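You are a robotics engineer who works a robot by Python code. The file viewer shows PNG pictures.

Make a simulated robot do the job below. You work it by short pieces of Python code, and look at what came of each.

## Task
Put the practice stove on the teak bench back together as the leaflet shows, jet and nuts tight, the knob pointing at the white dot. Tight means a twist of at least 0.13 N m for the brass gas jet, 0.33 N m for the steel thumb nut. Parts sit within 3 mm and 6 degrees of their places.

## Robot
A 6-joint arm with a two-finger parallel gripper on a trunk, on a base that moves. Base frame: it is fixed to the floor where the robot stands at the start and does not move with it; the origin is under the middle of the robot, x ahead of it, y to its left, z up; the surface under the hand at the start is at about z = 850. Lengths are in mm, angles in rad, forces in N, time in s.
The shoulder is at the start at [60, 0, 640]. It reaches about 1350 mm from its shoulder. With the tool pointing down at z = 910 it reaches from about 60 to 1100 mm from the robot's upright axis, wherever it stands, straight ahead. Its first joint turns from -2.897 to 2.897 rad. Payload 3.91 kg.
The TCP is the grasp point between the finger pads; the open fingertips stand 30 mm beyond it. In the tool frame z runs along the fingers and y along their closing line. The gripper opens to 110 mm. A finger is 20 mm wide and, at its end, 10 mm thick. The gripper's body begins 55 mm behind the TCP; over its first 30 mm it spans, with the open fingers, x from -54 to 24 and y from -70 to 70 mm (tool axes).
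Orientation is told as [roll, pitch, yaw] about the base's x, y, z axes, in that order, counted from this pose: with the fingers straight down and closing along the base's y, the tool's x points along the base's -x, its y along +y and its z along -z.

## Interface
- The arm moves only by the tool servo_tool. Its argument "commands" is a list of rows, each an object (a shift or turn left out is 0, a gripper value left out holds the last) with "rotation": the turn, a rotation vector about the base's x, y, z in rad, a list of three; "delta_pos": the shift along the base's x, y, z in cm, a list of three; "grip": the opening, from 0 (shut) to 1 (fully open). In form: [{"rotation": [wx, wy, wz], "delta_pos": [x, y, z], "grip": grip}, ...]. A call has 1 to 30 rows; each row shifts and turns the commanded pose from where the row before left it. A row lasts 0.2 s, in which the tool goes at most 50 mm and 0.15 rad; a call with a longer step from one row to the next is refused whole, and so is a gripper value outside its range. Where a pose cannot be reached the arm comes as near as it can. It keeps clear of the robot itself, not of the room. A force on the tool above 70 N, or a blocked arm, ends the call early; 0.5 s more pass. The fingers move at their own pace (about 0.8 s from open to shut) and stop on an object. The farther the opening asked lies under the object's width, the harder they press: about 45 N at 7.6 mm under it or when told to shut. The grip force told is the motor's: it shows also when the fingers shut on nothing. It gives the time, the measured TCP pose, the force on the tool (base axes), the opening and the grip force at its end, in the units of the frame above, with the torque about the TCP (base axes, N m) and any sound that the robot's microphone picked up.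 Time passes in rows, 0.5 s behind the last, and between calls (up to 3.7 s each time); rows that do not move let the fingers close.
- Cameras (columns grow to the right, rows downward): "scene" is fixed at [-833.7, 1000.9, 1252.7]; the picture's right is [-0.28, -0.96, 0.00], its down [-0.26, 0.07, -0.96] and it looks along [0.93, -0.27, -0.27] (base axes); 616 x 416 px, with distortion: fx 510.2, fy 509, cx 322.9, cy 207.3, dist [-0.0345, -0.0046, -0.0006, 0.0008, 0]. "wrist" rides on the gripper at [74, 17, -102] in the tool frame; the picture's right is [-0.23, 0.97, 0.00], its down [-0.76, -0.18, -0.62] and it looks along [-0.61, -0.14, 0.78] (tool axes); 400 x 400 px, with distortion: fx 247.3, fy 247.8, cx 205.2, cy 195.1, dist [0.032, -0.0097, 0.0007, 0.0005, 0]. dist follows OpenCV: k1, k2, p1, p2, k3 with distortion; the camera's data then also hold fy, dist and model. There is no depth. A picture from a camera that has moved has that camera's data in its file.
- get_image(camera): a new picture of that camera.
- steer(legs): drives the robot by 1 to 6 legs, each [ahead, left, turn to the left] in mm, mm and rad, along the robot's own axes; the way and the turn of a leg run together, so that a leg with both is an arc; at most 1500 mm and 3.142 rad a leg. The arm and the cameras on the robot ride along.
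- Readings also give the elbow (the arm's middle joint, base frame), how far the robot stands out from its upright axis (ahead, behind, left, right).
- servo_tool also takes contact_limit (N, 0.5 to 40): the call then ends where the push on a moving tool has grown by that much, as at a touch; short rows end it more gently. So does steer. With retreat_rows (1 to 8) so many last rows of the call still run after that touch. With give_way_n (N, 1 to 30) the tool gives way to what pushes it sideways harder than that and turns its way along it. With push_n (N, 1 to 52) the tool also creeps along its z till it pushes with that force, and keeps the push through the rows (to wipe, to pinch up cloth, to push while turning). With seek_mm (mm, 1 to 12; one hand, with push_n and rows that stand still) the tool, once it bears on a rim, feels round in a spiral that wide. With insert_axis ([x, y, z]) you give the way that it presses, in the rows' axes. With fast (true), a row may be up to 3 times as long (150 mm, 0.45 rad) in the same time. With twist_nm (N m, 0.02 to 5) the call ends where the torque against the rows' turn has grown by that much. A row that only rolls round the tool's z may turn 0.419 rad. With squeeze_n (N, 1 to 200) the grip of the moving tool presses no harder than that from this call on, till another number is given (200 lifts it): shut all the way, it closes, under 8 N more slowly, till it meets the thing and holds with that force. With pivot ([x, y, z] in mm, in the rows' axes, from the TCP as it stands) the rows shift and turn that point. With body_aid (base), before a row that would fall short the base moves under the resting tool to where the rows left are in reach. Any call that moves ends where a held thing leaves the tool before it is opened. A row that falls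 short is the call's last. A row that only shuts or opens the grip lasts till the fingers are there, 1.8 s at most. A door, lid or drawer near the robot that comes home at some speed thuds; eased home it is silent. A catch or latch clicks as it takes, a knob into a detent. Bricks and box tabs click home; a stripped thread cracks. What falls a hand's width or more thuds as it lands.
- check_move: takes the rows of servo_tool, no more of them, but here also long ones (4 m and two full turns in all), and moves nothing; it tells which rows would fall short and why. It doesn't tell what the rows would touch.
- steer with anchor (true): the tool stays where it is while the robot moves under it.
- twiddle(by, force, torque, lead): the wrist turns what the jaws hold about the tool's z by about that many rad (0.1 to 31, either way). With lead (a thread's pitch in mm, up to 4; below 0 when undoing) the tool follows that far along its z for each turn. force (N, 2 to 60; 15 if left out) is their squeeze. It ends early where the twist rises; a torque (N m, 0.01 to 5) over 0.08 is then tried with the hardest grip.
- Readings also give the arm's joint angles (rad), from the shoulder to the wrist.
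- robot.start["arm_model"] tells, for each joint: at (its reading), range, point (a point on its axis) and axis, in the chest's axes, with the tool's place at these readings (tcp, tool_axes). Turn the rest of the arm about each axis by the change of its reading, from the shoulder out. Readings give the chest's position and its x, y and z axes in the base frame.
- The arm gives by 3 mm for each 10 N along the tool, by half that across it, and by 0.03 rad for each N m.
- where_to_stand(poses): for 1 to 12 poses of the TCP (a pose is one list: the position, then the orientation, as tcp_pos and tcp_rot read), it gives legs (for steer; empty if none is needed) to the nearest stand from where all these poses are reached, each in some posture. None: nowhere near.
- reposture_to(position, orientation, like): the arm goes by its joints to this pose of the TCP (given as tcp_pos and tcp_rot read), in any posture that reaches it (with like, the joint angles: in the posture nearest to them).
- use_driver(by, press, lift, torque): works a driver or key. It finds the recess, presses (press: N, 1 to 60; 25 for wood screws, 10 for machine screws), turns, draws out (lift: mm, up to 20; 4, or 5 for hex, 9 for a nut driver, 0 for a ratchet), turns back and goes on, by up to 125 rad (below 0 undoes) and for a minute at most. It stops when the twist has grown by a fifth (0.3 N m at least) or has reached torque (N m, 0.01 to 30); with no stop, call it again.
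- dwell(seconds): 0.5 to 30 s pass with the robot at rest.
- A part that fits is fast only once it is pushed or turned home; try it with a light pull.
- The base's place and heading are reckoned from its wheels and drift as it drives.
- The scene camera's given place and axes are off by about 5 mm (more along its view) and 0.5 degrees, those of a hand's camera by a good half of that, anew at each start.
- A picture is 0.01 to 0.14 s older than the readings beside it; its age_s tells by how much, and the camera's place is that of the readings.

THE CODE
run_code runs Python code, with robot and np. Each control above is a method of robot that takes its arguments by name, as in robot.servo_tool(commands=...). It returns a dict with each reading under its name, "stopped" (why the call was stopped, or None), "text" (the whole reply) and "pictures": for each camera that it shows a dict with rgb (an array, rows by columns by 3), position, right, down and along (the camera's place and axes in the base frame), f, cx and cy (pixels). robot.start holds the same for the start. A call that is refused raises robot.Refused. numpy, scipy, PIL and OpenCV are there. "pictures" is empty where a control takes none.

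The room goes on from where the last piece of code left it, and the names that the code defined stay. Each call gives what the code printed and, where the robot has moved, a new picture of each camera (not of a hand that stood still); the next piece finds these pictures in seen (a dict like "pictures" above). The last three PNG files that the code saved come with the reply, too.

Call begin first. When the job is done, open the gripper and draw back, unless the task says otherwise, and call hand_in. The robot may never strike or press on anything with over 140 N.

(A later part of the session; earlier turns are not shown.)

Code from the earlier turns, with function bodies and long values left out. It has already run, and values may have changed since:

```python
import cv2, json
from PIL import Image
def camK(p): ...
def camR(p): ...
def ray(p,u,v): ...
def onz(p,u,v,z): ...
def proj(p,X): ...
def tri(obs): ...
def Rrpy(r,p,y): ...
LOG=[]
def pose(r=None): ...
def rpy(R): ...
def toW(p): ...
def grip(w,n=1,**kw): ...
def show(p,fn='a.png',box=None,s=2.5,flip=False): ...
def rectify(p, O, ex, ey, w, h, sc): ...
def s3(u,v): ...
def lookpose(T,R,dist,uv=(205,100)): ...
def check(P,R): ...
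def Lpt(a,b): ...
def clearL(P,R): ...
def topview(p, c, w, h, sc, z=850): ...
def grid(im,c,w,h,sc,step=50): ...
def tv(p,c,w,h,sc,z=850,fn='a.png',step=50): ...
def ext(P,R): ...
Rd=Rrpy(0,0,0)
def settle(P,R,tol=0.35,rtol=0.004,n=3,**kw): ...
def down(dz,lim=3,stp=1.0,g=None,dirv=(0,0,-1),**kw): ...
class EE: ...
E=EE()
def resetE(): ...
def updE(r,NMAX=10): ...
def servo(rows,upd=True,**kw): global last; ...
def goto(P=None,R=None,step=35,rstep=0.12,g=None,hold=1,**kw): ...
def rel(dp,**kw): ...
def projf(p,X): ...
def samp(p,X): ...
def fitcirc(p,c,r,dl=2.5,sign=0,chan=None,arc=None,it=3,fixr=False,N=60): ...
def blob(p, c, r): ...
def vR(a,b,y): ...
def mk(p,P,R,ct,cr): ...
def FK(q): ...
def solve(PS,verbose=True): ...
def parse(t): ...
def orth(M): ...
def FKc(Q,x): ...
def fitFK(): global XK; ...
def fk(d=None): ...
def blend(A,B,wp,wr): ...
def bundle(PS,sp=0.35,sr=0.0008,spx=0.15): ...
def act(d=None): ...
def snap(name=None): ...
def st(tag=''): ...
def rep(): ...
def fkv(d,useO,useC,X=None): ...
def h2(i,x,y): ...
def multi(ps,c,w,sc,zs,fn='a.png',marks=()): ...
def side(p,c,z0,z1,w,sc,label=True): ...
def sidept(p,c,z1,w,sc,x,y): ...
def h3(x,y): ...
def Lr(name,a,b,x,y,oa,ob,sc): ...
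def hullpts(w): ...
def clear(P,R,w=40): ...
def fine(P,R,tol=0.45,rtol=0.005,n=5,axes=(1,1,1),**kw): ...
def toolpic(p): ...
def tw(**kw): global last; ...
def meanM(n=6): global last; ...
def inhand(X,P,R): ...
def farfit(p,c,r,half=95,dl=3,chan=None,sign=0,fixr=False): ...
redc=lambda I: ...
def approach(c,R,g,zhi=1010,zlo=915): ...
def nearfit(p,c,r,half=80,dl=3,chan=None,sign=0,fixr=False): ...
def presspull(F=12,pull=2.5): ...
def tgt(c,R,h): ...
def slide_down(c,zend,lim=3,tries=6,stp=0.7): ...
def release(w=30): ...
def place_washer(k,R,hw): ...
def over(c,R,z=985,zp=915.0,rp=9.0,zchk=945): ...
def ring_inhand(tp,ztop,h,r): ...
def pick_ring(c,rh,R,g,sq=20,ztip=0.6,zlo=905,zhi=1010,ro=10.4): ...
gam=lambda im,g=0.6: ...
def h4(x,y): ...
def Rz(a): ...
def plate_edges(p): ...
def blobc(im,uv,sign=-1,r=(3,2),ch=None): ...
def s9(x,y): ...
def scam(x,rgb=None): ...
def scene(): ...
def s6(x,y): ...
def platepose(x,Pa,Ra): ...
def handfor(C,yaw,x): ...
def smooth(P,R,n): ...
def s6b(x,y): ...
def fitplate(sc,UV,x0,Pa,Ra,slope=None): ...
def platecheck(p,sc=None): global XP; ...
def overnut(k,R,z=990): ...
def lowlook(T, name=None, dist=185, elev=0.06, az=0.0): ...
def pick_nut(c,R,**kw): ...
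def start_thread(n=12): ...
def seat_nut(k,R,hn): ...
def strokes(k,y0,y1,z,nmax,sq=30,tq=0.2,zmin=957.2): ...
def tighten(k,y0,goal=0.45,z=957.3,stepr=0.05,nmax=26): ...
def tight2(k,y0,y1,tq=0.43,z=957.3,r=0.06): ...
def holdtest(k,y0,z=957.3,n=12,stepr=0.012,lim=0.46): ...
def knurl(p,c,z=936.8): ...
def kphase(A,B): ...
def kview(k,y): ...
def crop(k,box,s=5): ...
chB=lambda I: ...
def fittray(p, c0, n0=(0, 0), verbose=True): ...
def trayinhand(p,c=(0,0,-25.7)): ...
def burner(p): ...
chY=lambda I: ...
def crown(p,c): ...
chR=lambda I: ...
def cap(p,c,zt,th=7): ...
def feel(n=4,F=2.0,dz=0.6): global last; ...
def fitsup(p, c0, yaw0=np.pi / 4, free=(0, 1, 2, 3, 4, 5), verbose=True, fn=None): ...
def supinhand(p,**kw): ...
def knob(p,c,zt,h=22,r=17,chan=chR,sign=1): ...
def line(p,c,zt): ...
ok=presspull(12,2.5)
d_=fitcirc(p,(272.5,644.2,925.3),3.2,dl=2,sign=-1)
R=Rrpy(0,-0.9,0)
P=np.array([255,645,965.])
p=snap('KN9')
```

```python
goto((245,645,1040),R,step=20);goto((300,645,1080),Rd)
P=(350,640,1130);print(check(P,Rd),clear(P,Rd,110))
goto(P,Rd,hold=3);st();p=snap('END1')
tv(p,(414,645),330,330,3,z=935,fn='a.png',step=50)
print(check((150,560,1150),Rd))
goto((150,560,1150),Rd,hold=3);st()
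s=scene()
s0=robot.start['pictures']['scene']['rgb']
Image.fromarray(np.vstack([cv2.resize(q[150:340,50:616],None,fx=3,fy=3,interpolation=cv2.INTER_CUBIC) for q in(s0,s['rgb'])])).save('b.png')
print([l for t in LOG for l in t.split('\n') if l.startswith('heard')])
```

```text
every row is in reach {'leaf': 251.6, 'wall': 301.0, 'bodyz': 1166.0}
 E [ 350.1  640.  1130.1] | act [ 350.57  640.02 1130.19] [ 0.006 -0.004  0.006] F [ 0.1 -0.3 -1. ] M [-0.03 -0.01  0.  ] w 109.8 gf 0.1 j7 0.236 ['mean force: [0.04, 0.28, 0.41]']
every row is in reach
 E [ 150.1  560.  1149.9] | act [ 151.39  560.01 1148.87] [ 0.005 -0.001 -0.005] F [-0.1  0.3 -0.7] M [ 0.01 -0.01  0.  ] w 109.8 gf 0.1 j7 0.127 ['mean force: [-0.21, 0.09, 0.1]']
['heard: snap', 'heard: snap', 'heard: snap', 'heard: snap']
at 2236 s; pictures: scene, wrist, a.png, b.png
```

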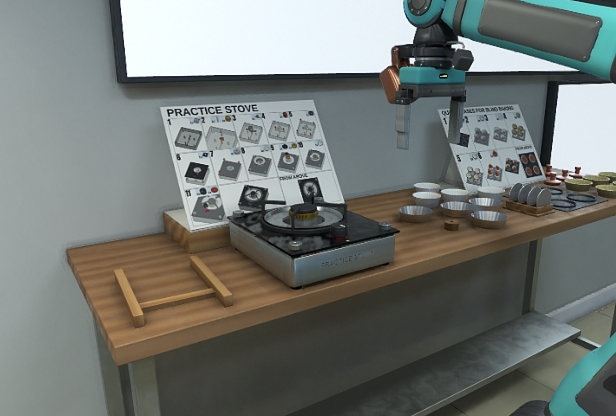

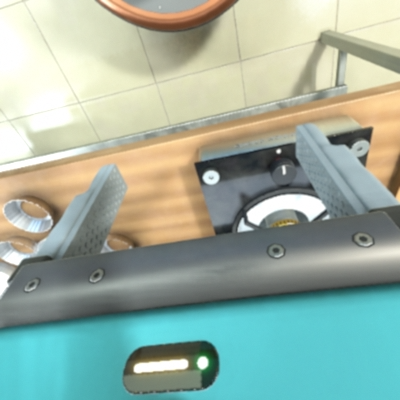

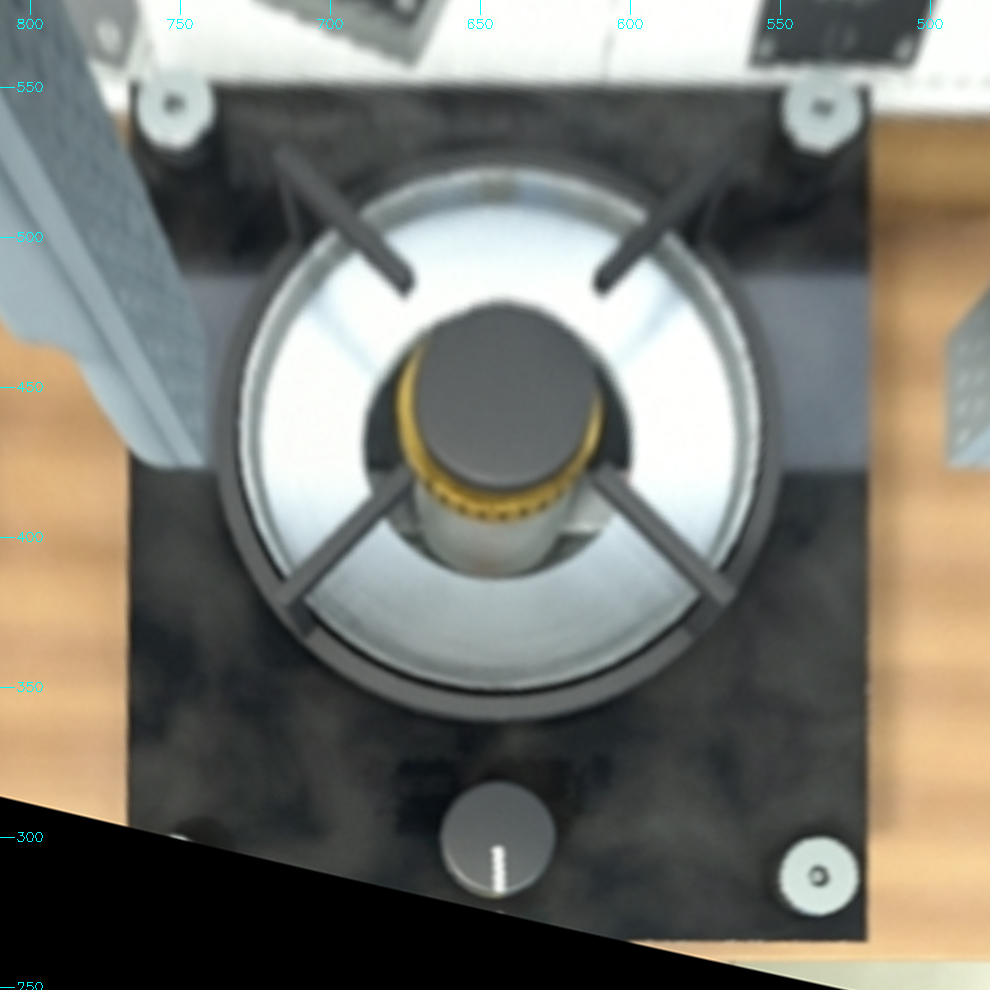

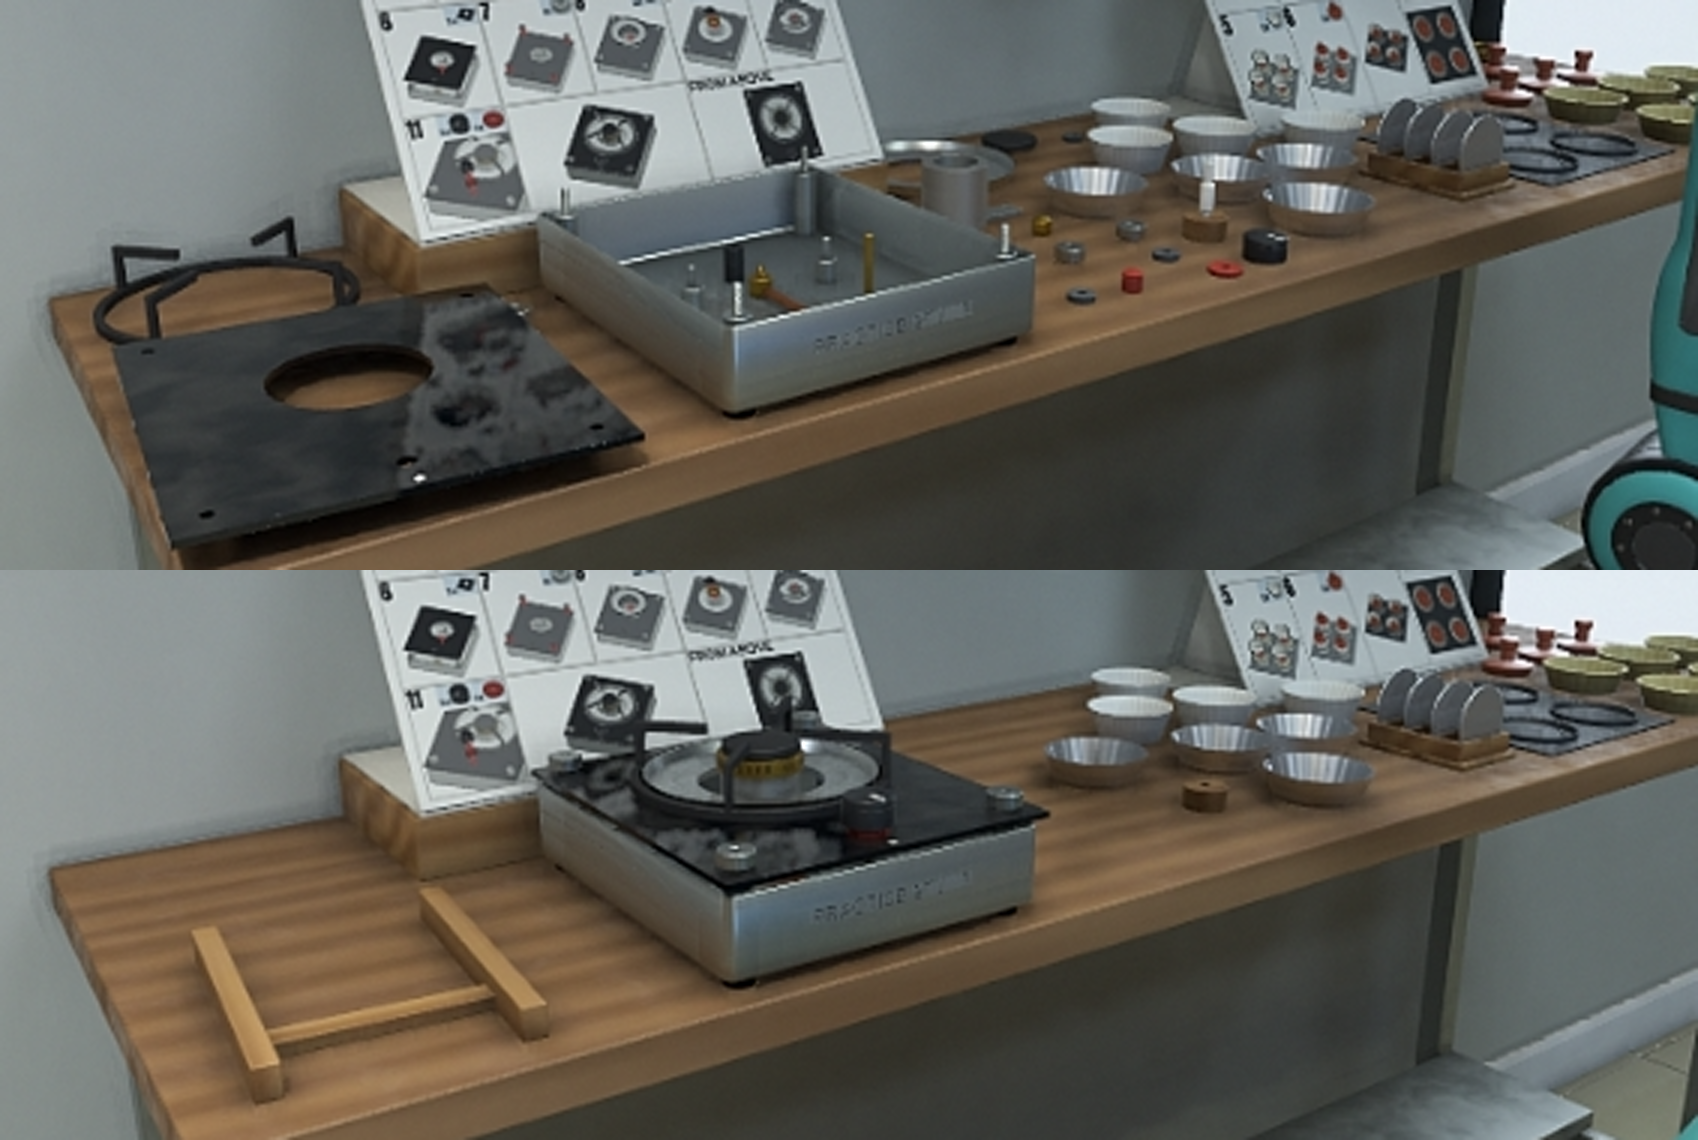

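Request:
hand_in()

```text
Handed in.
```

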